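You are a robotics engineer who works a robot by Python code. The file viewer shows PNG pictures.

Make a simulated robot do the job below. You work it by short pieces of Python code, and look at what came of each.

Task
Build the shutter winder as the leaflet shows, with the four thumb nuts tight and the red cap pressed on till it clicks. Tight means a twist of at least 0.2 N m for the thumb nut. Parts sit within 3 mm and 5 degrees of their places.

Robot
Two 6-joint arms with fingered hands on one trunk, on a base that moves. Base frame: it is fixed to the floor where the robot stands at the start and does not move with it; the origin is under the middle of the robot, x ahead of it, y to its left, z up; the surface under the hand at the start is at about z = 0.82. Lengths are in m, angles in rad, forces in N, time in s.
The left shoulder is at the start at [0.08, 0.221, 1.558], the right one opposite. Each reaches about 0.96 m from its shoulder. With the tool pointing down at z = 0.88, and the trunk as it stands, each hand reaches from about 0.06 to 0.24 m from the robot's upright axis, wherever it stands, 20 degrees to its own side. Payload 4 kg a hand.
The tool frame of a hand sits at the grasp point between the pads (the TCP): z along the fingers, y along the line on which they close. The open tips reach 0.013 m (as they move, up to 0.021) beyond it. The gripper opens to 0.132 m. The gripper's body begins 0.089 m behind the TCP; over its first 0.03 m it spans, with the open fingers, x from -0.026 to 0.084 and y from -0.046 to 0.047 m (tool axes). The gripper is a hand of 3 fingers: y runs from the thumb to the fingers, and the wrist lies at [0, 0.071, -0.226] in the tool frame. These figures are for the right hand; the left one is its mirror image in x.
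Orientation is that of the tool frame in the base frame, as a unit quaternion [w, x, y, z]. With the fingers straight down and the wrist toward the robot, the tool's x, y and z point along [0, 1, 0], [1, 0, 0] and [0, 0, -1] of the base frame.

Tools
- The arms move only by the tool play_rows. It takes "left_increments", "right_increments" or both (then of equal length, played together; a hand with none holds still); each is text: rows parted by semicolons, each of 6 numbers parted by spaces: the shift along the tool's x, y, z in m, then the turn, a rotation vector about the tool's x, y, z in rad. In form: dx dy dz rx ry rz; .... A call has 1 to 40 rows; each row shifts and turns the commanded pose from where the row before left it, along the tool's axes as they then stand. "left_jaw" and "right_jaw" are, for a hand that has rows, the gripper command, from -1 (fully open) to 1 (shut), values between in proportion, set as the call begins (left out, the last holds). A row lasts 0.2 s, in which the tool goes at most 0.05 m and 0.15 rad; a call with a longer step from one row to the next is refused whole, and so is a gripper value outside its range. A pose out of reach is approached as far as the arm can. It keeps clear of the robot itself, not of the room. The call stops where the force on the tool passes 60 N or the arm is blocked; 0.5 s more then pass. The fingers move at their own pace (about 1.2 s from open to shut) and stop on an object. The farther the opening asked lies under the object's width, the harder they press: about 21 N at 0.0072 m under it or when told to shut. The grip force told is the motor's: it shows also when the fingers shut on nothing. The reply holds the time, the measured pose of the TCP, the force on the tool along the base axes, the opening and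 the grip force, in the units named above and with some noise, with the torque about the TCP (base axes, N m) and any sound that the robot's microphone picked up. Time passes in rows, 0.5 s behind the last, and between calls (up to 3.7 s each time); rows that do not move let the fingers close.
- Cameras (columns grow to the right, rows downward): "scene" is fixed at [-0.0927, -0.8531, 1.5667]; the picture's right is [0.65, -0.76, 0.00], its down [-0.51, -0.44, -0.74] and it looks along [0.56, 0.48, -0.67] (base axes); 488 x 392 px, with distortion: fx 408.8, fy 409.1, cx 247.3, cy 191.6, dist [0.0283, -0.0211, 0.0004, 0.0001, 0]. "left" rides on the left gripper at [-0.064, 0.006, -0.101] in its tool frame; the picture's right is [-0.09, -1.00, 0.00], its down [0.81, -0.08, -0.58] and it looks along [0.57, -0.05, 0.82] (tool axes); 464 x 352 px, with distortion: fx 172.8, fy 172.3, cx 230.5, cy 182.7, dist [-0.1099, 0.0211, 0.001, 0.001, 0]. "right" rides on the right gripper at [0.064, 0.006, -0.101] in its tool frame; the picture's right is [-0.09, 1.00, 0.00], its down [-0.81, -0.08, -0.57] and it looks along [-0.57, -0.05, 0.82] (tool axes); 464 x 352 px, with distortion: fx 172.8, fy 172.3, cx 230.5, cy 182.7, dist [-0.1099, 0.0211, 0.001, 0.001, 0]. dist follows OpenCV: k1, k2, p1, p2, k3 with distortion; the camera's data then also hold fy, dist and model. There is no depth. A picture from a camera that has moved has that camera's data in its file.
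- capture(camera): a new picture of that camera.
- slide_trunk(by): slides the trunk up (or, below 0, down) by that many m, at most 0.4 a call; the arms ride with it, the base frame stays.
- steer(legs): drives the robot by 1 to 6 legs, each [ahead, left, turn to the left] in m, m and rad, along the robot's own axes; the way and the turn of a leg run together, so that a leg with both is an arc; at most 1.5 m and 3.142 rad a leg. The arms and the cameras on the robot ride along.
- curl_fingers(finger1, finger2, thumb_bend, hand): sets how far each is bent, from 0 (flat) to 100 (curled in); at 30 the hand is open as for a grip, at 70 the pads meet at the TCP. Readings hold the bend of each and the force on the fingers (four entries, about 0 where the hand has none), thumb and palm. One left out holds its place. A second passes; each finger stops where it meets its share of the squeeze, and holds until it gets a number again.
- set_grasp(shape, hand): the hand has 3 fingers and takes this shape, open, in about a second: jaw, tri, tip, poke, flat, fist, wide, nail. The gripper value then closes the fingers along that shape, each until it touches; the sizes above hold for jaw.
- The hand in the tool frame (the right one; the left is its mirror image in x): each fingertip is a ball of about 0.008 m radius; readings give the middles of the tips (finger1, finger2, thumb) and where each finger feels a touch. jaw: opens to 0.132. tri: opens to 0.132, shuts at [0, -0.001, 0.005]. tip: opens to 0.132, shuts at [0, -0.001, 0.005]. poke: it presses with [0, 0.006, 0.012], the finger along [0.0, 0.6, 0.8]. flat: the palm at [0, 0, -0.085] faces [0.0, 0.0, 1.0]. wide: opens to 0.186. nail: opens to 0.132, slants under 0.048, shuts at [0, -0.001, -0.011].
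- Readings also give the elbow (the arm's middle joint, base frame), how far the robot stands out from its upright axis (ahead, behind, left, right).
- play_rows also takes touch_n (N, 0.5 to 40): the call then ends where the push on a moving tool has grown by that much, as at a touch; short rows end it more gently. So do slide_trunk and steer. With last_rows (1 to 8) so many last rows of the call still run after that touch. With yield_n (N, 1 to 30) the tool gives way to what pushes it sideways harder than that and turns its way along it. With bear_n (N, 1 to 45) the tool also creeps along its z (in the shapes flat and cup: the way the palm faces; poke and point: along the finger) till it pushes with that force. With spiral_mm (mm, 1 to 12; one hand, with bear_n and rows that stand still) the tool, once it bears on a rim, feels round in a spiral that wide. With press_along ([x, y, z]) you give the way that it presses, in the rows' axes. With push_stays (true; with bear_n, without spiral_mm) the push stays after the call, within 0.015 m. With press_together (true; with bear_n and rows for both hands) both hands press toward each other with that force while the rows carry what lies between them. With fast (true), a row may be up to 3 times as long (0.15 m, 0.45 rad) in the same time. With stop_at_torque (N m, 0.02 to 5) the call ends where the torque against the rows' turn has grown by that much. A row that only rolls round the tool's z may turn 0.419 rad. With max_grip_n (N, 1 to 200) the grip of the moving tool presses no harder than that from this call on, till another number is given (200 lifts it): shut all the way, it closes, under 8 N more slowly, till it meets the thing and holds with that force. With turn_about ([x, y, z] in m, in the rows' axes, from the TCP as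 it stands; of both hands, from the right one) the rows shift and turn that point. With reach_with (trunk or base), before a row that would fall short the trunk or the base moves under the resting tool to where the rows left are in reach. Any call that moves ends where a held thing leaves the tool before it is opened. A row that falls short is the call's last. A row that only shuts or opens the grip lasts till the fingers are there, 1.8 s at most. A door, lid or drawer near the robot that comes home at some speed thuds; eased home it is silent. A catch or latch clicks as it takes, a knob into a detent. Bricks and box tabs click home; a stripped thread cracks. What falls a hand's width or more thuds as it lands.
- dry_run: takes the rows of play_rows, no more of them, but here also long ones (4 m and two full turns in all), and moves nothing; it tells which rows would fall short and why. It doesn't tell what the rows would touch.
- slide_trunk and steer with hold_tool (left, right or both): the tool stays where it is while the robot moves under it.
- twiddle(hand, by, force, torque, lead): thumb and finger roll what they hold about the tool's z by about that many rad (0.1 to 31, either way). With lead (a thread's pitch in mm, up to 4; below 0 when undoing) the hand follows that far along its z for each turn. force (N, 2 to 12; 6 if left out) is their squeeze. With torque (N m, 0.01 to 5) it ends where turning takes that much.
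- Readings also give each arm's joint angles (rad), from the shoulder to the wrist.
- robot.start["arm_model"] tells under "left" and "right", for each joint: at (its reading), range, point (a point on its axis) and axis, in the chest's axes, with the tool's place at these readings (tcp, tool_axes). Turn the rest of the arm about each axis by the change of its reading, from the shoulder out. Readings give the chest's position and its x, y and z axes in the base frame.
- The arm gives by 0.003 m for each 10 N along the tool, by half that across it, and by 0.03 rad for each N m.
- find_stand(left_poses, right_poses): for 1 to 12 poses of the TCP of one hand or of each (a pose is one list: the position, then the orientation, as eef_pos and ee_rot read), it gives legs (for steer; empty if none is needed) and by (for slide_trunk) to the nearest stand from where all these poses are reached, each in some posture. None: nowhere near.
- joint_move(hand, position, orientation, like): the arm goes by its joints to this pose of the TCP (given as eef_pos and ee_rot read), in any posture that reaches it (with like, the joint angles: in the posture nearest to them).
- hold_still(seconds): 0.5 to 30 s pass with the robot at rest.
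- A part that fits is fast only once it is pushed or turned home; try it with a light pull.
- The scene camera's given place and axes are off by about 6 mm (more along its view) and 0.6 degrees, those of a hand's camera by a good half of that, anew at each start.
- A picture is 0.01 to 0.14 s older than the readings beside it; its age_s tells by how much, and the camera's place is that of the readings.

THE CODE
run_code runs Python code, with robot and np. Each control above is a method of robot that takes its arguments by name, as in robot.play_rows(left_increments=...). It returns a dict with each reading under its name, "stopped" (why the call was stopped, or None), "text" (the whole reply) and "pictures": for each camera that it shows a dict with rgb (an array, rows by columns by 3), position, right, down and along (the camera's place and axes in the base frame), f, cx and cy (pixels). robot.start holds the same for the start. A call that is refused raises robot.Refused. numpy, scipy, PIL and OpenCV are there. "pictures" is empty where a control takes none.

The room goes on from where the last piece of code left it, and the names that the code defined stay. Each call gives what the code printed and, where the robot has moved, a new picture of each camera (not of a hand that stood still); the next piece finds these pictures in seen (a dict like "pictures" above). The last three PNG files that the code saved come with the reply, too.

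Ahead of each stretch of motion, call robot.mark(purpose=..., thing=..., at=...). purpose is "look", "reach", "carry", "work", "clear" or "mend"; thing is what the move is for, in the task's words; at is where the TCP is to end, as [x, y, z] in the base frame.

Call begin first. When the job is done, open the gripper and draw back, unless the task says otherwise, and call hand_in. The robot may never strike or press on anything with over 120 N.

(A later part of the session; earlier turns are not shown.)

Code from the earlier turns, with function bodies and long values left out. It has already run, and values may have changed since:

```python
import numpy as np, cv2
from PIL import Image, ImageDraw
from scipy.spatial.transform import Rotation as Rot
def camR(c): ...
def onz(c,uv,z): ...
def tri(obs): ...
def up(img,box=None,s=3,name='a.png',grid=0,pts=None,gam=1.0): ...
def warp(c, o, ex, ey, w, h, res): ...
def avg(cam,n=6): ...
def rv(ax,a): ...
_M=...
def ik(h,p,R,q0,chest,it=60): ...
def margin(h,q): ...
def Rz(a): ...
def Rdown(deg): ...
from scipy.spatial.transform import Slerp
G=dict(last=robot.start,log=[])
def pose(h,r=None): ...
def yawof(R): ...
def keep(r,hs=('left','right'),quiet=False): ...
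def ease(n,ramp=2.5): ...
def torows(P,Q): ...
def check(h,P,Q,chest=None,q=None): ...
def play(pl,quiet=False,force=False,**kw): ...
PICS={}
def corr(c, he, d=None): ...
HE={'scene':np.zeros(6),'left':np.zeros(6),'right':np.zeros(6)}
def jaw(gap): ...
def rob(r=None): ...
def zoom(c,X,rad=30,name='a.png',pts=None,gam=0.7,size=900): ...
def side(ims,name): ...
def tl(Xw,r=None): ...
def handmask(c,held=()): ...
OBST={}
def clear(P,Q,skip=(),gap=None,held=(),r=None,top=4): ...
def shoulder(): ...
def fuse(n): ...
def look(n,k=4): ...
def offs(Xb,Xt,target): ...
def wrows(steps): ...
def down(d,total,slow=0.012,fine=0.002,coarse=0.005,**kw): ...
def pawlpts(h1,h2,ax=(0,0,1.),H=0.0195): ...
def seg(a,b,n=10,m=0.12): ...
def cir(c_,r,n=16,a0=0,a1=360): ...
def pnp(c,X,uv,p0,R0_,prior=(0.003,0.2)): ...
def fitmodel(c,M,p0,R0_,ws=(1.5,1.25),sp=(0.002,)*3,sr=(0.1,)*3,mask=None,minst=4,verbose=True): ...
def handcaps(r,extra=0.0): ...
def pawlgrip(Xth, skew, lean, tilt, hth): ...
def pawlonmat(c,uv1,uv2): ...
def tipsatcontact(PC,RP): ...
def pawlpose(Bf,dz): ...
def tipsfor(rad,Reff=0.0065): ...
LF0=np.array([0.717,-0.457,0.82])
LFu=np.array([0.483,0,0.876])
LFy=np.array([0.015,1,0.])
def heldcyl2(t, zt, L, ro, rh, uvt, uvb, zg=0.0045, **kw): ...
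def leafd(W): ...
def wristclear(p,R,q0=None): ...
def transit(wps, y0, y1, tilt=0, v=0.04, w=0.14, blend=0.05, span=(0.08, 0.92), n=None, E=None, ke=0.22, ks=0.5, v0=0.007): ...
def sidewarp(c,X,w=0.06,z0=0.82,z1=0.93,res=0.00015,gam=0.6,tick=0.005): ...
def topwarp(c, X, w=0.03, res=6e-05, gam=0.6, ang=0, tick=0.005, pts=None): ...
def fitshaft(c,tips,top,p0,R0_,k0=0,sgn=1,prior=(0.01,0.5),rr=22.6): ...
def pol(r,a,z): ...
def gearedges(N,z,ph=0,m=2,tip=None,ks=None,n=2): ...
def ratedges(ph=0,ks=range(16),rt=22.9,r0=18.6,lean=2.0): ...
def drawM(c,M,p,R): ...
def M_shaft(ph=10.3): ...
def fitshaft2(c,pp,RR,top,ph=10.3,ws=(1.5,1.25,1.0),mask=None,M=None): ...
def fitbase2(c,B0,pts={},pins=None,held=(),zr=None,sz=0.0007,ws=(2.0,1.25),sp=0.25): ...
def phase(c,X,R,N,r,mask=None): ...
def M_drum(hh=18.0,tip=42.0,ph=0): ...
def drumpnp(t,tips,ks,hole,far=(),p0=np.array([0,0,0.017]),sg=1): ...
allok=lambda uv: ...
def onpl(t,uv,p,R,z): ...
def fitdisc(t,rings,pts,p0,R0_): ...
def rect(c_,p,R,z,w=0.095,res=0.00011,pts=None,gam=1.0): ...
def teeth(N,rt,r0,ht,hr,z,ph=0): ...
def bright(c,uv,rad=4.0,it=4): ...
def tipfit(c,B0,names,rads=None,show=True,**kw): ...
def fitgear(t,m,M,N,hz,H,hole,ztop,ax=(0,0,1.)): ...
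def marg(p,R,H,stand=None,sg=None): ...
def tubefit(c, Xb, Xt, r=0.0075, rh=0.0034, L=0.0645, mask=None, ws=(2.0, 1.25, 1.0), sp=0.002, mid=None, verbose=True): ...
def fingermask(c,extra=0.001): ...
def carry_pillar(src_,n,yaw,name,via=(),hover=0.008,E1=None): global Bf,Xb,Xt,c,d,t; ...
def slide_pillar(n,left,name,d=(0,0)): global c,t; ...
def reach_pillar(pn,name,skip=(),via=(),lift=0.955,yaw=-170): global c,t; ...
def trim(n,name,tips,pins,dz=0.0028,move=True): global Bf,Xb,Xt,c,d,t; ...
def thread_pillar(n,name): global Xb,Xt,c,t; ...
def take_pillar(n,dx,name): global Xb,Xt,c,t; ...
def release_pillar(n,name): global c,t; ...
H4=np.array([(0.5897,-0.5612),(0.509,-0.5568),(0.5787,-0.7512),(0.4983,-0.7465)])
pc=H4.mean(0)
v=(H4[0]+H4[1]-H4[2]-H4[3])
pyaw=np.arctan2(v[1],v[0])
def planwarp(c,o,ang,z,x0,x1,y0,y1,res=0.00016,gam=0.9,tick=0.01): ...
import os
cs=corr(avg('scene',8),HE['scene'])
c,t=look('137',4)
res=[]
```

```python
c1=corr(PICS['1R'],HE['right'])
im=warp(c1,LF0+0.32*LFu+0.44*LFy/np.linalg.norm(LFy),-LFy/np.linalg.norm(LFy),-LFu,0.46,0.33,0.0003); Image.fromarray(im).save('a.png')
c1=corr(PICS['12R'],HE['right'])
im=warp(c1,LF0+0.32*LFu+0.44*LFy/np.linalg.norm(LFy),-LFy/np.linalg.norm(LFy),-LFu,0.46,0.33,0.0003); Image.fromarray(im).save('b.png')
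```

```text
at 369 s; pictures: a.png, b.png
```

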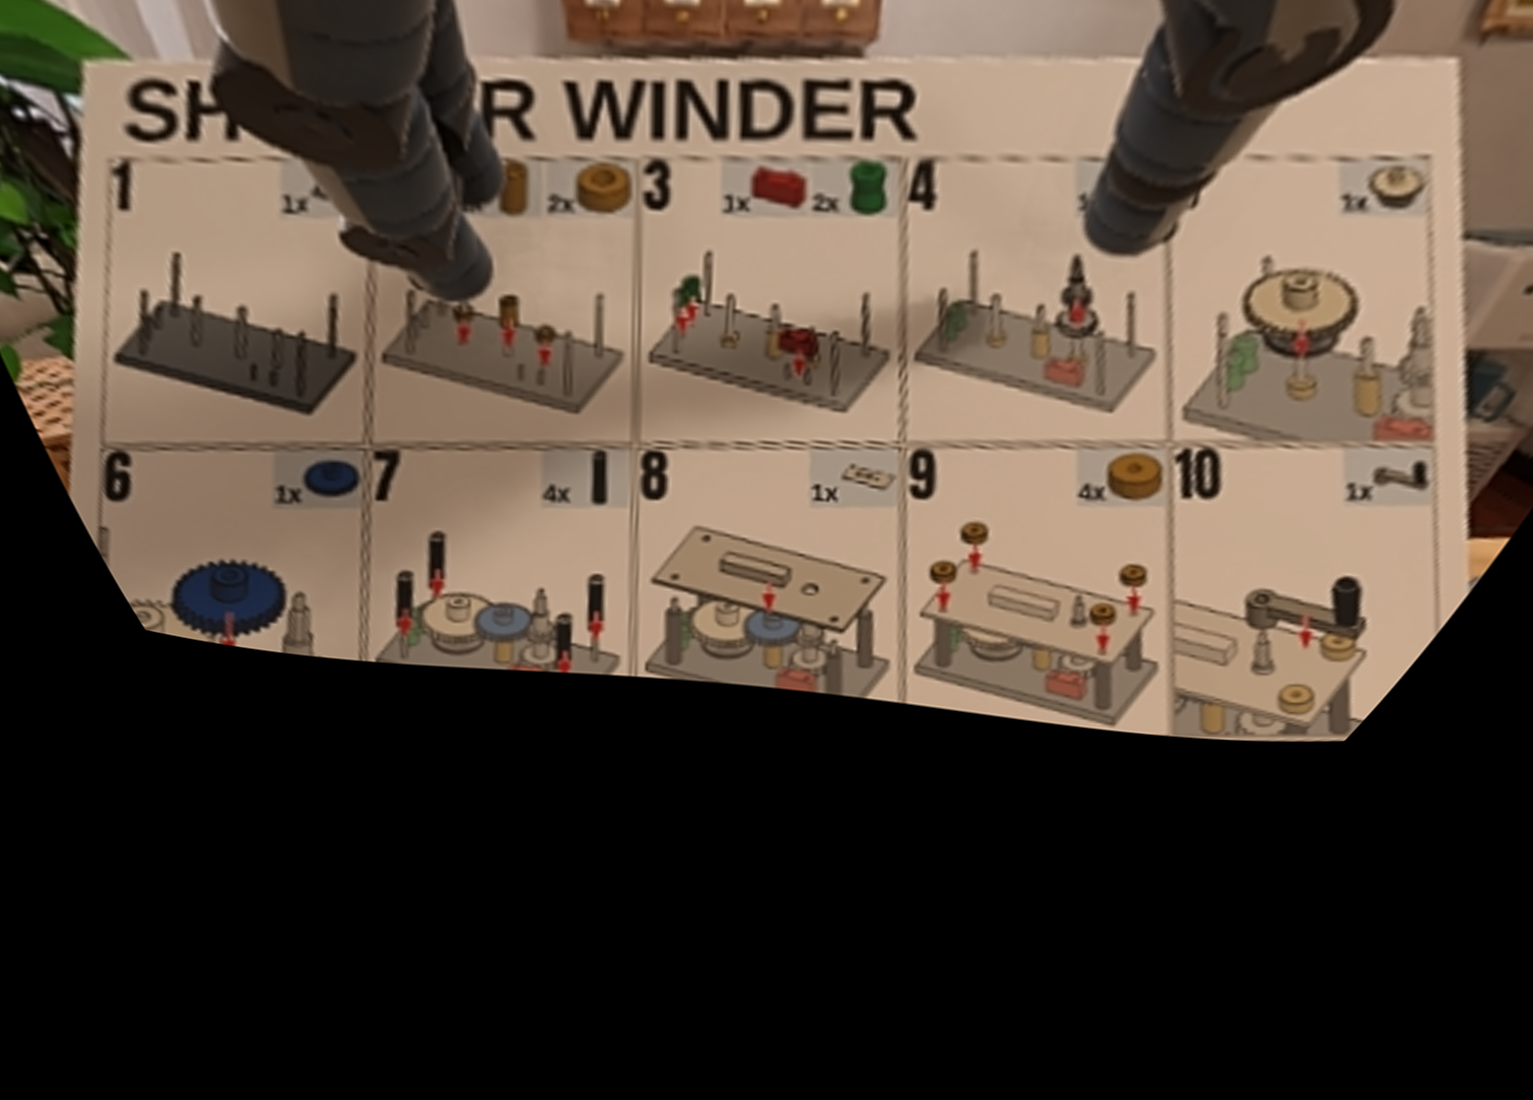

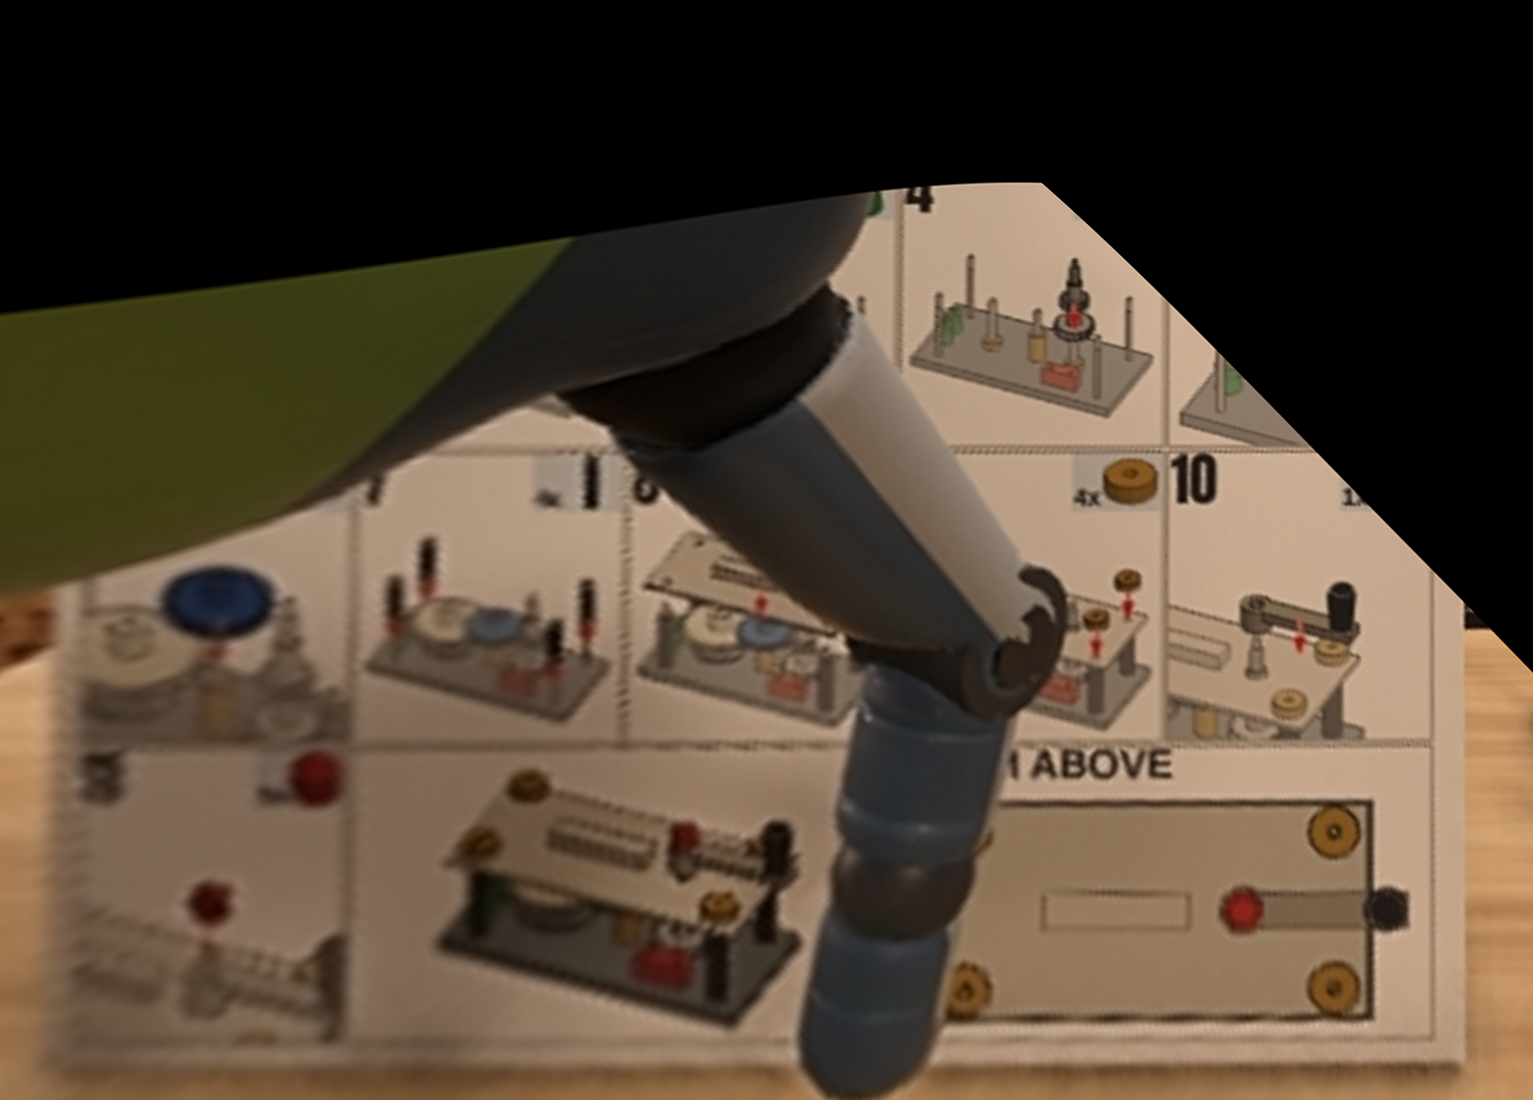

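```python
for i,r in enumerate(G['log']):
    if r['right_shape'] in ('nail','tip','tri'):
        print(i,r['t'],r['right_shape'],np.round(r['right_eef_pos'],4),'gap',r['right_finger_gap'],'F',r['right_finger_force'],r['right_finger forces'],r['right_fingertips'],r.get('right_touch'))
print([(k,PICS[k]['state']['right_shape'],PICS[k]['state']['right_finger_gap']) for k in PICS if k.endswith('R') and PICS[k]['state']['right_shape']!='jaw'])
```

```text
, 3.1, 0.0, 0.0, 6.0, 0.0] [[0.012, 0.0118, -0.0115], [-0.0122, 0.0116, -0.0103], [0.0005, -0.016, -0.0132]] [[0.0058, 0.0062, -0.0074], [-0.0073, 0.006, -0.007], [0.0015, -0.0098, -0.0107]]
23 54.3 nail [ 0.4701 -0.1409  0.8485] gap 0.0117 F 5.0 [2.3, 2.8, 0.1, 0.0, 4.1, 0.0] [[0.012, 0.0118, -0.0115], [-0.0122, 0.0116, -0.0103], [0.0005, -0.016, -0.0132]] [[0.0056, 0.0081, -0.0078], [-0.0063, 0.0057, -0.0072], [0.0013, -0.0092, -0.0115]]
24 62.3 nail [ 0.8002 -0.6037  0.9095] gap 0.0116 F 4.4 [2.0, 2.8, 0.0, 0.0, 3.9, 0.0] [[0.012, 0.0118, -0.0115], [-0.0119, 0.0118, -0.0113], [0.0005, -0.016, -0.0132]] [[0.0069, 0.0081, -0.0086], [-0.0069, 0.0062, -0.0068], [0.0012, -0.0083, -0.012]]
25 63.6 nail [ 0.7967 -0.6013  0.8953] gap 0.0116 F 4.7 [2.0, 2.8, 0.0, 0.1, 3.9, 0.0] [[0.012, 0.0118, -0.0115], [-0.0119, 0.0118, -0.0113], [0.0005, -0.016, -0.0132]] [[0.0066, 0.0087, -0.0082], [-0.0082, 0.006, -0.007], [0.0007, -0.0096, -0.0128]]
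26 65.5 nail [ 0.7963 -0.6005  0.8815] gap 0.0099 F 3.7 [1.4, 2.3, 0.1, 0.0, 2.7, 0.0] [[0.012, 0.0118, -0.0115], [-0.0119, 0.0118, -0.0113], [0.0, -0.0158, -0.0104]] [[0.0069, 0.0071, -0.0063], [-0.0068, 0.0062, -0.0055], [0.0006, -0.0086, -0.0101]]
27 68.4 nail [ 0.7964 -0.6014  0.8333] gap 0.0107 F 4.0 [2.6, 3.3, 0.0, 0.0, 2.2, 0.0] [[0.0112, 0.0126, -0.0102], [-0.0114, 0.0115, -0.0113], [0.001, -0.0151, -0.0121]] [[0.0071, 0.0065, -0.006], [-0.0066, 0.0071, -0.0048], [0.0005, -0.0078, -0.0095]]
28 69.8 nail [ 0.7973 -0.6002  0.8321] gap 0.0302 F 0.0 [0.0, 0.0, 0.0, 0.1, 0.1, 0.0] [[0.0128, 0.0236, -0.0106], [-0.0116, 0.0225, -0.0111], [0.0002, -0.0236, -0.012]] None
29 75.4 nail [0.6007 0.1063 0.8532] gap 0.0303 F 0.0 [0.0, 0.0, 0.0, 0.1, 0.0, 0.0] [[0.0125, 0.0243, -0.0103], [-0.0116, 0.0225, -0.0111], [0.0002, -0.0236, -0.012]] None
30 77.1 nail [0.6007 0.1066 0.8305] gap 0.0303 F 0.1 [0.1, 0.0, 0.0, 0.1, 0.1, 0.0] [[0.0125, 0.0243, -0.0103], [-0.0116, 0.0225, -0.0111], [0.0002, -0.0236, -0.012]] None
31 78.0 nail [0.601  0.1073 0.8255] gap 0.0309 F 0.1 [0.1, 0.0, 0.1, 0.1, 1.0, 0.1] [[0.0125, 0.0243, -0.0103], [-0.0116, 0.0225, -0.0111], [0.0002, -0.0236, -0.012]] [None, None, [-0.0019, -0.0229, -0.0003]]
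32 80.0 nail [0.601  0.1069 0.8252] gap 0.0113 F 5.6 [3.9, 3.2, 0.1, 0.0, 6.1, 0.1] [[0.0115, 0.0131, -0.0109], [-0.0117, 0.0127, -0.011], [-0.0002, -0.0138, -0.0135]] [[0.007, 0.0083, -0.006], [-0.0076, 0.0078, -0.0067], [-0.0008, -0.0063, -0.0115]]
33 81.1 nail [0.601  0.1052 0.848 ] gap 0.011 F 6.3 [3.6, 3.0, 0.0, 0.0, 5.3, 0.0] [[0.0115, 0.0131, -0.0109], [-0.0117, 0.0127, -0.011], [-0.0002, -0.0138, -0.0135]] [[0.007, 0.0078, -0.0072], [-0.007, 0.0083, -0.0071], [-0.0021, -0.0068, -0.012]]
34 86.5 nail [ 0.7867 -0.6977  0.8849] gap 0.0089 F 6.5 [3.8, 2.6, 0.0, 0.0, 5.3, 0.1] [[0.0115, 0.0131, -0.0109], [-0.0117, 0.0127, -0.011], [0.0, -0.014, -0.0111]] [[0.007, 0.008, -0.0064], [-0.0064, 0.0081, -0.006], [-0.0001, -0.0082, -0.0105]]
35 88.8 nail [ 0.7858 -0.6993  0.8516] gap 0.0089 F 5.6 [3.7, 3.7, 0.0, 0.0, 4.7, 0.0] [[0.0115, 0.0131, -0.0109], [-0.0117, 0.0127, -0.011], [0.0, -0.014, -0.0111]] [[0.0065, 0.0077, -0.0052], [-0.0066, 0.0082, -0.0055], [0.0001, -0.0071, -0.0114]]
36 90.2 nail [ 0.786  -0.6997  0.8512] gap 0.0303 F 0.0 [0.0, 0.0, 0.0, 0.0, 0.0, 0.1] [[0.0112, 0.0242, -0.0096], [-0.012, 0.0246, -0.0103], [-0.0004, -0.0235, -0.0121]] None
37 95.9 nail [0.5517 0.1488 0.904 ] gap 0.0307 F 0.1 [0.1, 0.0, 0.0, 0.1, 0.1, 0.1] [[0.0112, 0.0242, -0.0096], [-0.012, 0.0246, -0.0103], [-0.0004, -0.0235, -0.0121]] None
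116 277.1 nail [ 0.5109 -0.0638  0.9074] gap 0.1322 F 0.0 [0.0, 0.0, 0.0, 0.0, 0.1, 0.1] [[0.0121, 0.0742, 0.0049], [-0.0115, 0.074, 0.0047], [0.0004, -0.0753, 0.0042]] None
117 279.2 nail [ 0.51   -0.0668  0.8501] gap 0.0306 F 0.0 [0.0, 0.1, 0.0, 0.1, 0.1, 0.0] [[0.0127, 0.0218, -0.0107], [-0.0126, 0.0229, -0.0112], [-0.0003, -0.0234, -0.0134]] None
118 280.2 nail [ 0.5092 -0.0671  0.8449] gap 0.0313 F 0.0 [0.0, 0.0, 0.0, 0.1, 0.0, 0.0] [[0.0121, 0.0248, -0.0116], [-0.0126, 0.0229, -0.0112], [0.0005, -0.0243, -0.0114]] None
119 282.3 nail [ 0.508  -0.0653  0.8451] gap 0.0121 F 5.9 [3.2, 2.9, 0.0, 0.1, 6.4, 0.0] [[0.0118, 0.0138, -0.0116], [-0.012, 0.0145, -0.011], [-0.0001, -0.0148, -0.0135]] [[0.0049, 0.0093, -0.0061], [-0.0073, 0.0086, -0.0053], [0.0016, -0.0092, -0.0097]]
120 283.3 nail [ 0.5101 -0.0673  0.8572] gap 0.0118 F 6.0 [2.1, 3.1, 0.0, 0.0, 5.4, 0.0] [[0.0118, 0.0138, -0.0116], [-0.012, 0.0145, -0.011], [-0.0001, -0.0148, -0.0135]] [[0.0063, 0.0095, -0.0088], [-0.0065, 0.0089, -0.0067], [0.0008, -0.0083, -0.0106]]
121 284.8 nail [ 0.51   -0.0674  0.8572] gap 0.0118 F 6.3 [2.2, 3.2, 0.0, 0.0, 5.5, 0.0] [[0.0118, 0.0138, -0.0116], [-0.012, 0.0145, -0.011], [-0.0001, -0.0148, -0.0135]] [[0.0059, 0.0084, -0.0077], [-0.007, 0.0086, -0.0057], [0.0009, -0.0083, -0.0104]]
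122 291.3 nail [ 0.7927 -0.6544  0.9194] gap 0.0117 F 5.9 [2.1, 2.9, 0.0, 0.0, 4.9, 0.1] [[0.0118, 0.0138, -0.0116], [-0.012, 0.0145, -0.011], [-0.0001, -0.014, -0.0116]] [[0.0061, 0.0095, -0.0082], [-0.0074, 0.0082, -0.0065], [0.0007, -0.0086, -0.0104]]
123 292.3 nail [ 0.7922 -0.6536  0.9154] gap 0.0117 F 5.8 [2.1, 2.9, 0.0, 0.0, 4.9, 0.0] [[0.0118, 0.0138, -0.0116], [-0.012, 0.0145, -0.011], [-0.0001, -0.014, -0.0116]] [[0.0055, 0.0084, -0.0081], [-0.0069, 0.0082, -0.0061], [0.001, -0.008, -0.0102]]
124 294.0 nail [ 0.7921 -0.6551  0.9047] gap 0.0119 F 5.6 [2.1, 3.7, 0.0, 0.0, 5.4, 0.0] [[0.0118, 0.0138, -0.0116], [-0.012, 0.0145, -0.011], [-0.0001, -0.014, -0.0116]] [[0.006, 0.0102, -0.0082], [-0.0072, 0.008, -0.0062], [0.001, -0.008, -0.0099]]
125 296.6 nail [ 0.7918 -0.6558  0.8821] gap 0.0118 F 5.0 [1.6, 3.3, 0.0, 0.0, 4.9, 0.0] [[0.0118, 0.0138, -0.0116], [-0.012, 0.0145, -0.011], [-0.0001, -0.014, -0.0116]] [[0.0057, 0.0083, -0.0082], [-0.0067, 0.0092, -0.0063], [0.0023, -0.0091, -0.009]]
126 298.4 nail [ 0.7922 -0.656   0.8817] gap 0.0321 F 0.1 [0.1, 0.1, 0.1, 0.0, 1.4, 0.0] [[0.012, 0.0239, -0.0107], [-0.0122, 0.0239, -0.0107], [0.0006, -0.0265, -0.0117]] [None, None, [0.0028, -0.0261, -0.001]]
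127 301.3 nail [ 0.6392 -0.6192  0.9191] gap 0.0321 F 0.0 [0.0, 0.0, 0.1, 0.0, 0.0, 0.1] [[0.012, 0.0239, -0.0107], [-0.0122, 0.0239, -0.0107], [-0.0003, -0.025, -0.0112]] None
[('3R', 'tip', 0.0305), ('4R', 'tip', 0.0263), ('5R', 'tip', 0.0015), ('6R', 'tip', 0.0), ('7R', 'tip', 0.0), ('8R', 'tip', 0.0244), ('9R', 'tip', 0.0006), ('10R', 'tip', 0.0267), ('11R', 'tip', 0.0326), ('12R', 'tip', 0.0326), ('13R', 'tip', 0.0363), ('14R', 'nail', 0.0306), ('15R', 'nail', 0.0315), ('16R', 'nail', 0.012), ('17R', 'nail', 0.0117), ('18R', 'nail', 0.0116), ('19R', 'nail', 0.0116), ('20R', 'nail', 0.0099), ('21R', 'nail', 0.0302), ('22R', 'nail', 0.0303), ('23R', 'nail', 0.0309), ('24R', 'nail', 0.011), ('25R', 'nail', 0.0089), ('26R', 'nail', 0.0089), ('27R', 'nail', 0.0303), ('41R', 'fingers', 0.0429), ('42R', 'fingers', 0.0178), ('43R', 'fingers', 0.0174), ('44R', 'fingers', 0.0393), ('45R', 'fingers', 0.0393), ('46R', 'fingers', 0.0217), ('47R', 'fingers', 0.0215), ('48R', 'fingers', 0.0215), ('49R', 'fingers', 0.0215), ('50R', 'fingers', 0.034), ('97R', 'nail', 0.1322), ('98R', 'nail', 0.0306), ('99R', 'nail', 0.0121), ('100R', 'nail', 0.0118), ('101R', 'nail', 0.0118), ('102R', 'nail', 0.0117), ('103R', 'nail', 0.0117), ('104R', 'nail', 0.0119), ('105R', 'nail', 0.0118), ('106R', 'nail', 0.0321), ('107R', 'fingers', 0.0232), ('108R', 'fingers', 0.0232), ('110R', 'fingers', 0.0096), ('111R', 'fingers', 0.0095), ('112R', 'fingers', 0.0095), ('113R', 'fingers', 0.0095), ('114R', 'fingers', 0.0095), ('117R', 'fingers', 0.0095), ('118R', 'fingers', 0.0095), ('119R', 'fingers', 0.0095), ('120R', 'fingers', 0.0095), ('123R', 'fingers', 0.0108), ('124R', 'fingers', 0.0108), ('125R', 'fingers', 0.0108), ('126R', 'fingers', 0.0108), ('127R', 'fingers', 0.0108), ('128R', 'fingers', 0.0113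), ('131R', 'fingers', 0.0099), ('132R', 'fingers', 0.0099), ('133R', 'fingers', 0.0099), ('134R', 'fingers', 0.0099), ('135R', 'fingers', 0.0099)]
at 369 s; pictures: none, as the robot has not moved
```

```python
print(_M['right']['rng'])
st=rob(); chs=(np.array([st[0]+0.003,st[1],1.587]),Rz(st[2])); sh=chs[0]+chs[1]@[0.074,-0.22,0]; print(sh)
def qat(p,R,H):
    chs=(np.array([st[0]+0.003,st[1],H]),Rz(st[2])); sh=chs[0]+chs[1]@[0.074,-0.22,0]; az=np.arctan2(p[1]-sh[1],p[0]-sh[0])
    rl=(np.radians(yawof(R))-az+np.pi)%(2*np.pi)-np.pi
    return ik('right',np.array(p),R,[st[2]-az,.4,0,1.1,0.6*np.sin(-rl),-1.3,-rl*0.95],chs)
for xy in [(0.544,-0.654),(0.58,-0.64),(0.62,-0.64),(0.66,-0.65),(0.72,-0.65),(0.79,-0.651)]:
    print(xy,'D',np.hypot(*(np.array(xy)-sh[:2])).round(3))
    for z in (0.83,0.86,0.90,0.945,0.97):
        print('   z',z,[marg(np.r_[xy,z],Rdown(y),1.587) for y in (-3,-20,-40,-60,-80,-100,-130,-160,-187)])
print(qat([0.544,-0.654,0.83],Rdown(-3.3),1.587),qat([0.79,-0.651,0.90],Rdown(-187),1.587))
```

```text
[[-1.8675  1.8675]
 [-1.1519  2.1642]
 [ 0.      0.    ]
 [ 0.0349  2.5656]
 [-2.8623  2.8623]
 [-2.0071  2.0071]
 [-3.002   3.002 ]]
[ 0.2584 -0.4007  1.587 ]
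(0.544, -0.654) D 0.382
   z 0.83 [0.29, 0.25, 0.23, 0.24, 0.29, 0.38, 0.6, 0.76, 0.81]
   z 0.86 [0.17, 0.12, 0.09, 0.11, 0.17, 0.28, 0.52, 0.76, 0.81]
   z 0.9 [0.04, np.float64(-0.1), np.float64(-0.22), np.float64(-0.14), 0.04, 0.16, 0.42, 0.75, 0.81]
   z 0.945 [np.float64(-0.36), np.float64(-0.68), np.float64(-0.85), np.float64(-0.73), np.float64(-0.37), 0.04, 0.31, 0.64, 0.73]
   z 0.97 [np.float64(-0.64), np.float64(-1.01), np.float64(-1.2), np.float64(-1.06), np.float64(-0.66), np.float64(-0.09), 0.25, 0.58, 0.69]
(0.58, -0.64) D 0.401
   z 0.83 [0.33, 0.3, 0.3, 0.31, 0.35, 0.44, 0.67, 0.86, 0.86]
   z 0.86 [0.19, 0.14, 0.13, 0.16, 0.22, 0.33, 0.58, 0.86, 0.78]
   z 0.9 [0.04, np.float64(-0.05), np.float64(-0.12), 0.0, 0.08, 0.21, 0.48, 0.81, 0.69]
   z 0.945 [np.float64(-0.39), np.float64(-0.66), np.float64(-0.75), np.float64(-0.58), np.float64(-0.19), 0.09, 0.37, 0.71, 0.62]
   z 0.97 [np.float64(-0.69), np.float64(-1.0), np.float64(-1.11), np.float64(-0.9), np.float64(-0.46), 0.03, 0.32, 0.65, 0.58]
(0.62, -0.64) D 0.434
   z 0.83 [np.float64(-0.6), np.float64(-0.11), np.float64(-0.16), np.float64(-0.08), 0.29, 0.54, 0.74, 0.93, 0.78]
   z 0.86 [0.26, 0.24, 0.24, 0.26, 0.31, 0.41, 0.65, 0.93, 0.7]
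   z 0.9 [0.08, 0.04, 0.03, 0.07, 0.15, 0.28, 0.54, 0.87, 0.61]
   z 0.945 [np.float64(-0.28), np.float64(-0.49), np.float64(-0.54), np.float64(-0.35), 0.01, 0.15, 0.43, 0.76, 0.54]
   z 0.97 [np.float64(-0.59), np.float64(-0.84), np.float64(-0.9), np.float64(-0.67), np.float64(-0.24), 0.09, 0.37, 0.7, 0.51]
(0.66, -0.65) D 0.473
   z 0.83 [np.float64(-0.34), np.float64(-0.37), np.float64(-0.38), np.float64(-0.34), np.float64(-0.27), np.float64(-0.16), 0.55, 0.81, 0.76]
   z 0.86 [np.float64(-0.18), np.float64(-0.22), np.float64(-0.23), np.float64(-0.18), np.float64(-0.04), 0.51, 0.72, 0.98, 0.66]
   z 0.9 [0.19, 0.18, 0.18, 0.19, 0.25, 0.35, 0.6, 0.92, 0.57]
   z 0.945 [np.float64(-0.01), np.float64(-0.17), np.float64(-0.19), np.float64(-0.03), 0.08, 0.21, 0.49, 0.8, 0.5]
   z 0.97 [np.float64(-0.35), np.float64(-0.54), np.float64(-0.57), np.float64(-0.37), 0.0, 0.15, 0.43, 0.74, 0.47]
(0.72, -0.65) D 0.525
   z 0.83 [np.float64(-0.76), np.float64(-0.79), np.float64(-0.79), np.float64(-0.73), np.float64(-0.63), np.float64(-0.49), np.float64(-0.24), 0.39, 0.63]
   z 0.86 [np.float64(-0.55), np.float64(-0.57), np.float64(-0.57), np.float64(-0.53), np.float64(-0.43), np.float64(-0.28), 0.32, 0.72, 0.61]
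   z 0.9 [np.float64(-0.27), np.float64(-0.36), np.float64(-0.36), np.float64(-0.25), np.float64(-0.15), 0.33, 0.72, 0.96, 0.5]
   z 0.945 [0.12, np.float64(-0.06), np.float64(-0.07), 0.24, 0.25, 0.34, 0.59, 0.89, 0.43]
   z 0.97 [0.06, 0.05, 0.05, 0.07, 0.14, 0.26, 0.52, 0.82, 0.4]
(0.79, -0.651) D 0.588
   z 0.83 [np.float64(-1.24), np.float64(-1.27), np.float64(-1.26), np.float64(-1.2), np.float64(-1.09), np.float64(-0.94), np.float64(-0.7), np.float64(-0.55), np.float64(-0.48)]
   z 0.86 [np.float64(-1.06), np.float64(-1.09), np.float64(-1.07), np.float64(-1.01), np.float64(-0.89), np.float64(-0.74), np.float64(-0.48), np.float64(-0.25), np.float64(-0.04)]
   z 0.9 [np.float64(-0.82), np.float64(-0.85), np.float64(-0.84), np.float64(-0.77), np.float64(-0.65), np.float64(-0.48), np.float64(-0.2), 0.52, 0.49]
   z 0.945 [np.float64(-0.54), np.float64(-0.57), np.float64(-0.56), np.float64(-0.5), np.float64(-0.39), np.float64(-0.21), 0.54, 0.84, 0.38]
   z 0.97 [np.float64(-0.4), np.float64(-0.4), np.float64(-0.41), np.float64(-0.35), np.float64(-0.24), np.float64(-0.45), 0.68, 0.94, 0.35]
(array([ 0.8336,  0.3057,  0.    ,  0.8009, -0.361 , -1.7147, -0.511 ]), np.float64(5.2943113842603116e-08)) (array([ 0.689 ,  0.4891,  0.    ,  0.7395,  0.4093, -0.6068,  2.5152]), np.float64(1.8267629001073224e-06))
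at 369 s; pictures: none, as the robot has not moved
```

```python
p,R=pose('right')
robot.mark(purpose='clear',thing='pillar',at=[float(x) for x in p+[0,0,0.137]])
r=keep(robot.slide_trunk(by=0.137),('right',)); print(r['chest position'],r['trunk travel left (down, up)'],r['right_joint angles'])
pg=np.r_[pc[:2],0.862]
robot.mark(purpose='reach',thing='top plate',at=[float(x) for x in np.r_[pc[:2],0.83]])
r=keep(robot.set_grasp(shape='nail',hand='right'),('right',))
c,t=look('138'); up(c,None,2,'a.png',gam=0.8)
print(pc,pyaw)
```

```text
t 371.3 stopped: None
  right [ 0.7634 -0.5513  1.0268] yaw -162.2 z [-0.0695 -0.0852 -0.9939] F [-0.7, -0.1, 0.0] T [-0.02, 0.0, -0.01] gap 0.0267 grip 0.1 ff [0.0, 0.0, 0.0, 0.1, 0.0, 0.1]
[0.1422, -0.2017, 1.5852] [-0.838, 0.002] [0.524, 0.257, 0.0, 1.501, 0.325, -1.239, 2.461]
t 372.2 stopped: None
  right [ 0.7632 -0.5514  1.0271] yaw -162.2 z [-0.0695 -0.0852 -0.9939] F [0.8, 0.0, -0.5] T [0.02, -0.01, -0.01] gap 0.1309 grip 0.0 ff [0.1, 0.0, 0.1, 0.0, 0.0, 0.0]
[ 0.5439 -0.6539] 1.5137080441448743
at 372 s; pictures: scene, right, left, a.png
```

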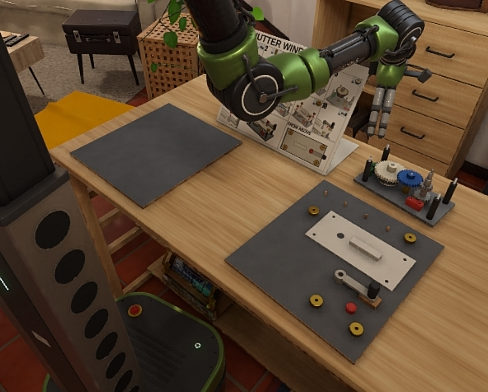

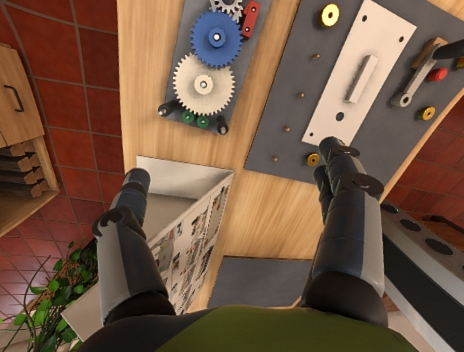

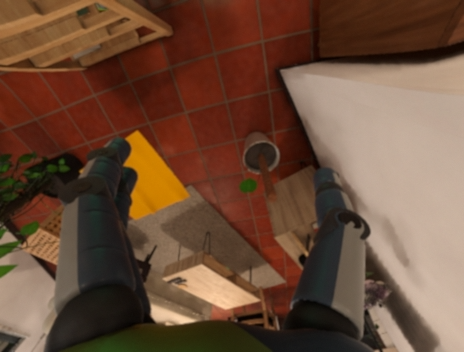

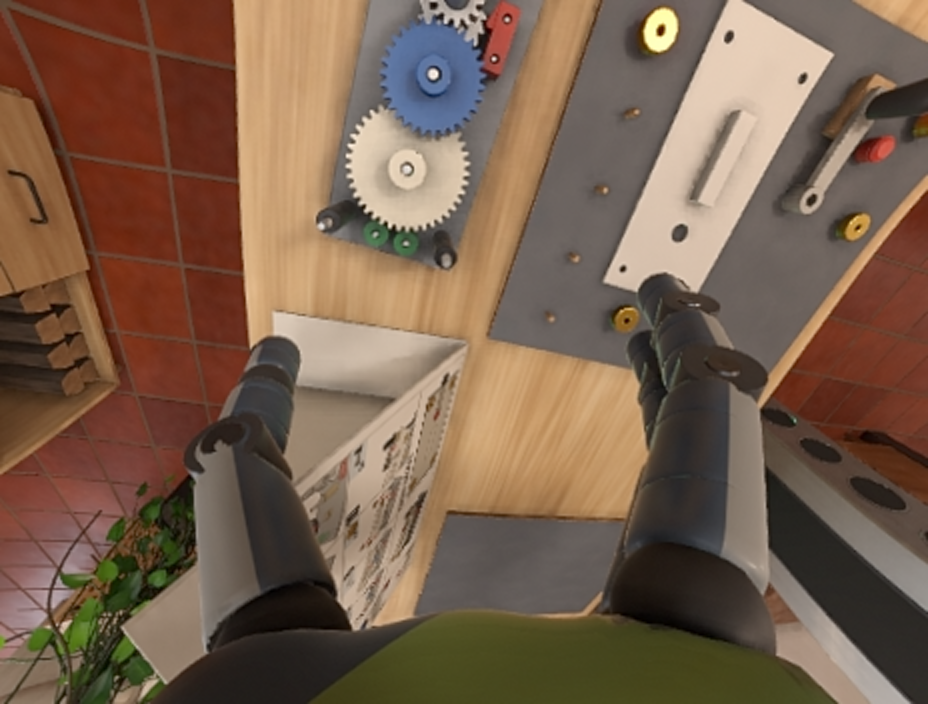

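```python
def Rout(p,yaw,tilt):
    sh=shoulder(); az=np.arctan2(p[1]-sh[1],p[0]-sh[0]); return rv((np.sin(az),-np.cos(az),0),np.radians(tilt))@Rdown(yaw)
def spl(W,start=None,N=400):
    # smooth path through (x,y,z,yaw,tilt) rows; the first row is the present pose
    from scipy.interpolate import PchipInterpolator
    W=np.array(W,float); L=np.maximum(np.linalg.norm(np.diff(W[:,:3],axis=0),axis=1),np.abs(np.radians(np.diff(W[:,3])))/3.2); S=np.r_[0,np.cumsum(L)]
    s=np.linspace(0,S[-1],N); V=PchipInterpolator(S,W,axis=0)(s); p0,R0_=start or pose('right')
    d0=Rot.from_matrix(R0_@Rout(V[0,:3],V[0,3],V[0,4]).T).as_rotvec(); k=np.clip(1-s/(0.5*S[-1]),0,1)
    return V[:,:3]+(p0-V[0,:3])*k[:,None],np.array([Rot.from_rotvec(d0*kk).as_matrix()@Rout(v[:3],v[3],v[4]) for v,kk in zip(V,k)])
def rowsof(P,Q,v=0.04,w=0.135,ke=0.22,ks=0.5,v0=0.007):
    N=len(P); ds=np.linalg.norm(np.diff(P,axis=0),axis=1); sa=np.cumsum(ds); vv=np.minimum(v,np.minimum(v0+ke*(sa[-1]-sa),2*v0+ks*sa))
    c=np.maximum(ds/vv,(Rot.from_matrix(Q[:-1]).inv()*Rot.from_matrix(Q[1:])).magnitude()/w); s=np.r_[0,np.cumsum(c)]; n=int(np.ceil(s[-1]+1.5))
    x=np.interp(ease(n,1.5)*s[-1],s,np.arange(N))
    return {'right':(np.stack([np.interp(x,np.arange(N),P[:,k]) for k in range(3)],-1),Slerp(np.arange(N),Rot.from_matrix(Q))(np.clip(x,0,N-1)).as_matrix())}
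for i,y in enumerate((-0.50,-0.56,-0.62,-0.68)): OBST['peg%d'%i]=(0.64,y,0.012,0.826,0.849)
ex_=Rz(pyaw)@[1,0,0]; gy=np.degrees(pyaw)-90
ph=np.r_[pc[:2],0.858]+0.001*ex_
p0=pose('right')[0]
W=[list(p0)+[-162,0],[0.68,-0.60,0.975,-135,3],[0.61,-0.635,0.92,-95,8],[0.572,-0.648,0.888,-50,10],[0.55,-0.653,0.872,-14,4],list(ph)+[gy,0]]
pl=rowsof(*spl(W)); e,qs=check('right',*pl['right']); print([round(margin('right',q),2) for q in qs]); print(clear(*pl['right'],gap=0.06,top=5))
print(robot.dry_run(right_increments=torows(*pl['right']))['text'])
```

```text
check right rows 24 minmargin 0.10 endmargin 0.17 maxerr 0.0000 maxdq 0.19 q [ 0.82  0.24  0.    1.   -0.36 -1.84 -0.55]
[np.float64(0.57), np.float64(0.69), np.float64(0.7), np.float64(0.63), np.float64(0.57), np.float64(0.5), np.float64(0.43), np.float64(0.37), np.float64(0.31), np.float64(0.26), np.float64(0.22), np.float64(0.18), np.float64(0.15), np.float64(0.13), np.float64(0.11), np.float64(0.11), np.float64(0.1), np.float64(0.1), np.float64(0.1), np.float64(0.1), np.float64(0.11), np.float64(0.13), np.float64(0.16), np.float64(0.17)]
[('table', 16.5), ('peg3', 26.2), ('peg2', 29.5), ('crankknob', 51.8), ('n2', 58.3)]
every row is in reach
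right fingertips at the last pose, as now bent (base frame): [[0.617, -0.646, 0.852], [0.615, -0.67, 0.852], [0.471, -0.65, 0.853]]
at 372 s; pictures: scene
```

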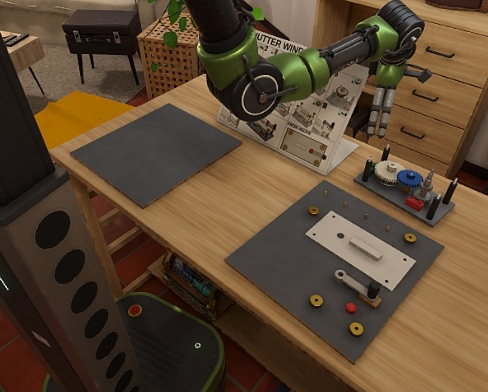

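```python
r=play(pl,right_jaw=jaw(0.030)); G['yaw']=gy
print(r['right_fingertips'],r['right_joint angles'],r['chest position'])
c,t=look('139'); up(c,None,2,'a.png',gam=0.9)
planwarp(c,pc,pyaw,0.830,-0.125,0.125,-0.065,0.065,res=0.0002).save('b.png')
```

```text
check right rows 24 minmargin 0.10 endmargin 0.17 maxerr 0.0000 maxdq 0.19 q [ 0.82  0.24  0.    1.   -0.36 -1.84 -0.55]
t 377.5 stopped: None
  right [ 0.5433 -0.6538  0.8591] yaw -3.2 z [-0.0028  0.0029 -1.    ] F [0.4, -0.2, -0.4] T [0.0, -0.01, 0.0] gap 0.0302 grip 0.1 ff [0.0, 0.1, 0.1, 0.0, 0.1, 0.0]
  > right joints allow a turn about the tool's z of: [3.665, -2.269]
  err right [-0.6821 -0.8734  1.1   ] mm [0.1667 0.1574 0.1089] deg
[[0.0124, 0.0226, -0.0108], [-0.012, 0.0223, -0.0112], [-0.0002, -0.0239, -0.0126]] [0.827, 0.234, 0.0, 1.011, -0.368, -1.843, -0.565] [0.1395, -0.1997, 1.5847]
at 377 s; pictures: scene, right, a.png, b.png
```

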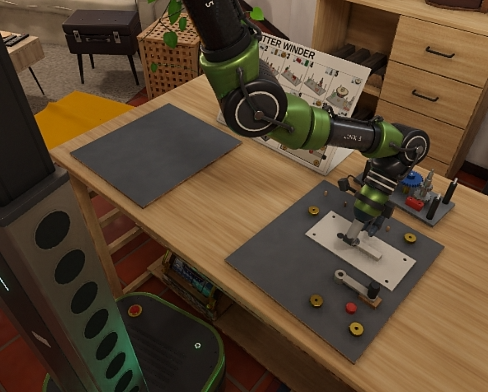

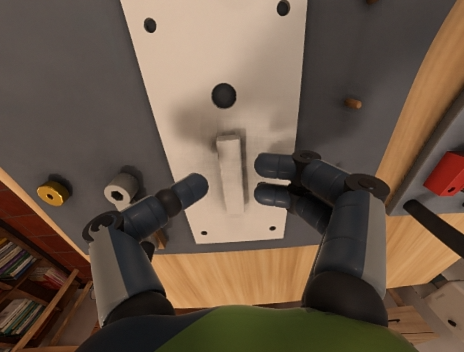

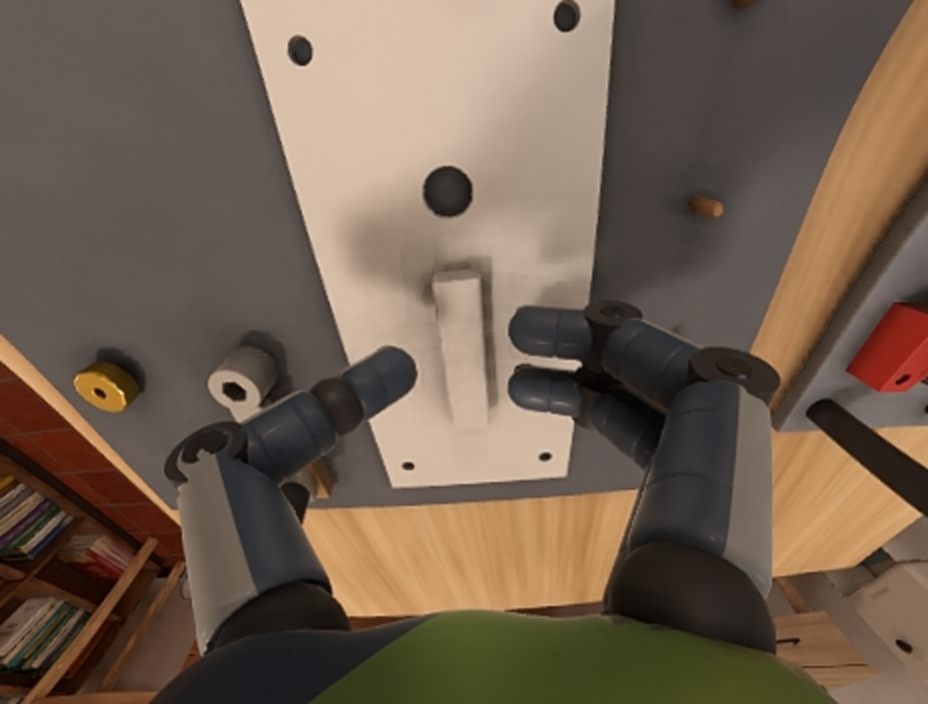

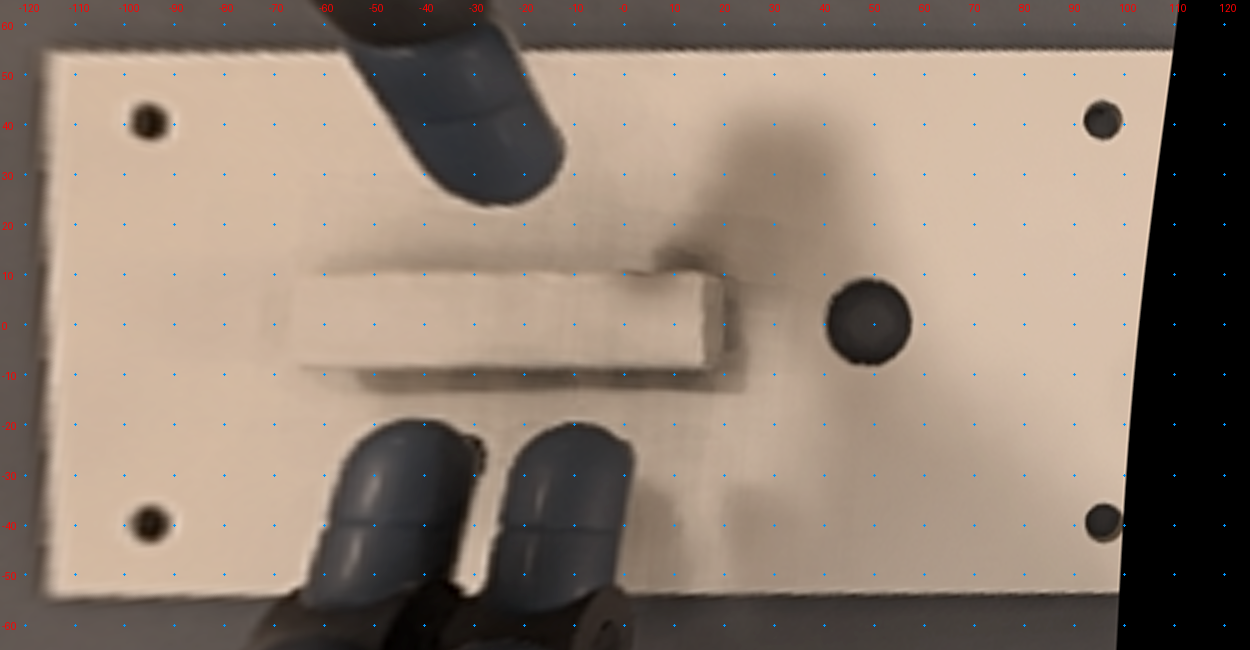

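```python
def M_plate(rh=3.6,rb=8.5,L=115,Wd=54.5,holes=(1,2,3,4),edge=True):
    M=cir((48,0,0),rb,32)
    for k,(x,y) in enumerate([(-95,-40),(-95,40),(95,40),(95,-40)]):
        if k+1 in holes: M+=cir((x,y,0),rh,12)
    if edge: M+=seg((-L,Wd,0),(L,Wd,0),40,0.02)+seg((-L,-Wd,0),(L,-Wd,0),40,0.02)+seg((-L,-Wd,0),(-L,Wd,0),14,0.05)+seg((L,-Wd,0),(L,Wd,0),14,0.05)
    return M
pp,Rp,pts=fitmodel(c,M_plate(),np.r_[pc[:2],0.830],Rz(pyaw),ws=(2,1.25,1),sp=(0.002,0.002,0.001),sr=(0.003,0.003,0.02),mask=handmask(c))
print(np.degrees(Rot.from_matrix(Rp).as_rotvec()), tl(pp))
ims=[]
for k in ['139R','138R','137R']:
    c_=fuse(k); ims.append(zoom(c_,pp+Rp@[-0.015,0,0.006],50 if k!='138R' else 35,None,gam=1.6,size=700))
side(ims[:2],'a.png'); 
side([ims[2],zoom(cs,pp+Rp@[-0.015,0,0.006],25,None,gam=1.5,size=700)],'b.png')
for k in ['139R','138R','137R']: print(k,Rp.T@(fuse(k)['position']-pp))
```

```text
fit p [ 543.5 -653.3  829.9] sd [0.05 0.05 0.07] [0.05 0.1  0.03] n 141 med 0.59
[-0.2041  0.2853 86.8757] [-0.0004 -0.0002  0.0291]
139R [ 0.0638 -0.0056  0.1328]
138R [ 0.0594 -0.2395  0.3048]
137R [ 0.0602 -0.2388  0.168 ]
at 377 s; pictures: a.png, b.png
```

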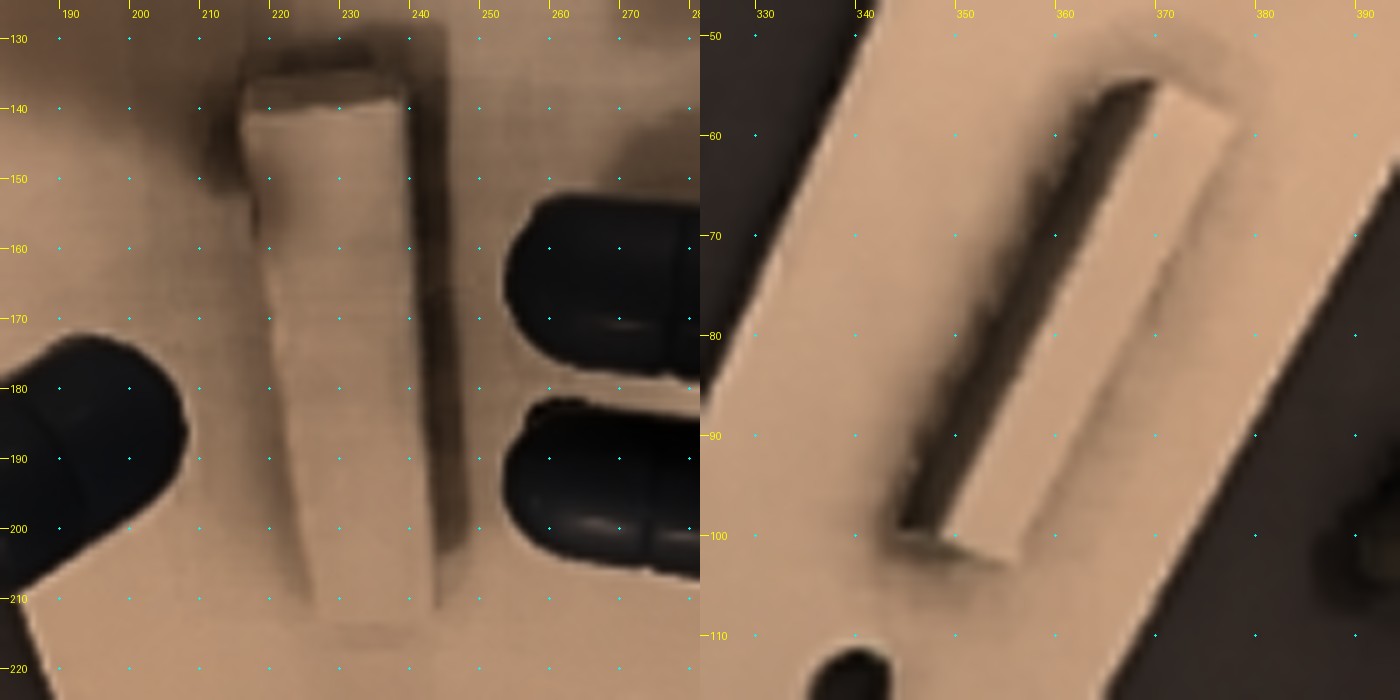

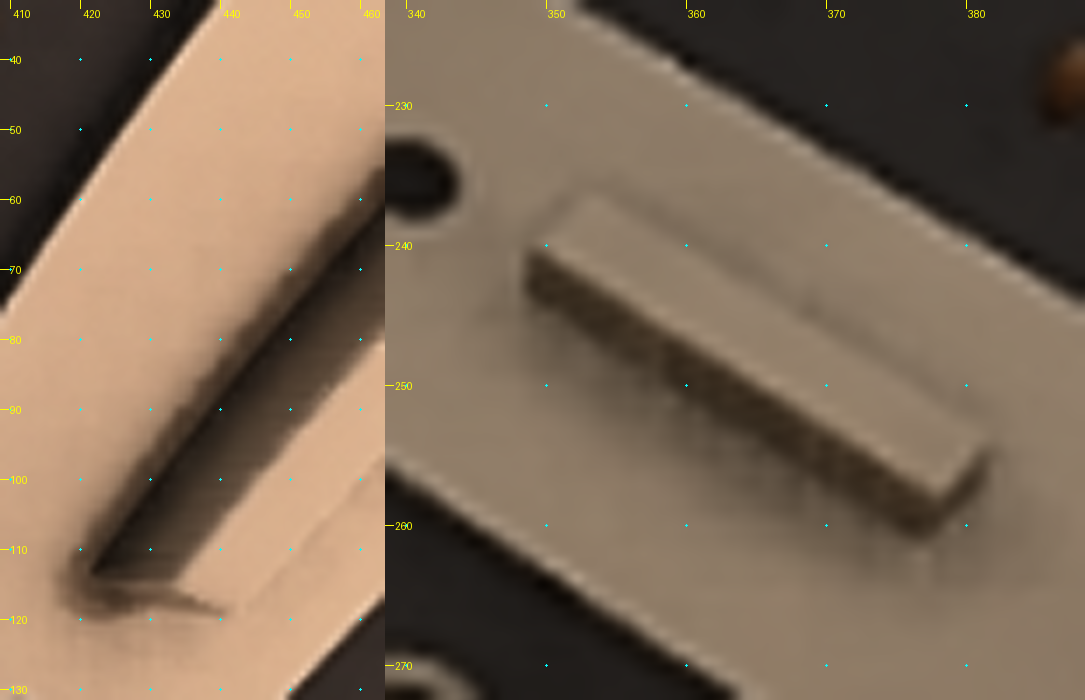

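```python
c9,c8,c7=fuse('139R'),fuse('138R'),fuse('137R')
# corner (+X,-Y) top: 139 (238.8,138.5); 138 (348.4,100.2); 137 (433.2,114.3)
for nm,o in dict(a=[(c9,(238.8,138.5)),(c8,(348.4,100.2)),(c7,(433.2,114.3))],b=[(c9,(216.3,141)),(c8,(356,103)),(cs,(348.8,240.2))],cfar=[(c9,(243.8,212.5)),(c8,(370.3,54.6))],d=[(c9,(226.6,213.5)),(c8,(378.3,58.5)),(cs,(378,257.8))]).items():
    X,e=tri(o); print(nm,np.round(Rp.T@(X-pp)*1000,1),e)
print(Rp.T@(onz(c7,(421.5,113.6),0.83)-pp), Rp.T@(onz(c8,(344.3,99.3),0.83)-pp))
p,R=pose('right'); print(Rp.T@(p-pp), np.degrees(Rot.from_matrix(R.T@Rp@np.diag([1,-1,-1])).as_rotvec()))
```

```text
a [18.8 -8.4 12.1] [array([0.16, 0.97]), array([0.15, 0.09]), array([-0.97,  0.45])]
b [19.3  8.3 12.8] [array([-0.25,  0.27]), array([-0.29,  0.7 ]), array([0.48, 0.17])]
cfar [-55.4  -8.5  10.6] [array([ 0.26, -0.61]), array([ 0.48, -0.23])]
d [-54.3   7.7  12.4] [array([0.77, 0.03]), array([0.2 , 0.43]), array([0.08, 0.23])]
[ 0.0191 -0.0065  0.0002] [ 0.0184 -0.0082  0.0002]
[ 0.0001 -0.0003  0.0291] [-0.0437 -0.5314  0.016 ]
at 377 s; pictures: none, as the robot has not moved
```

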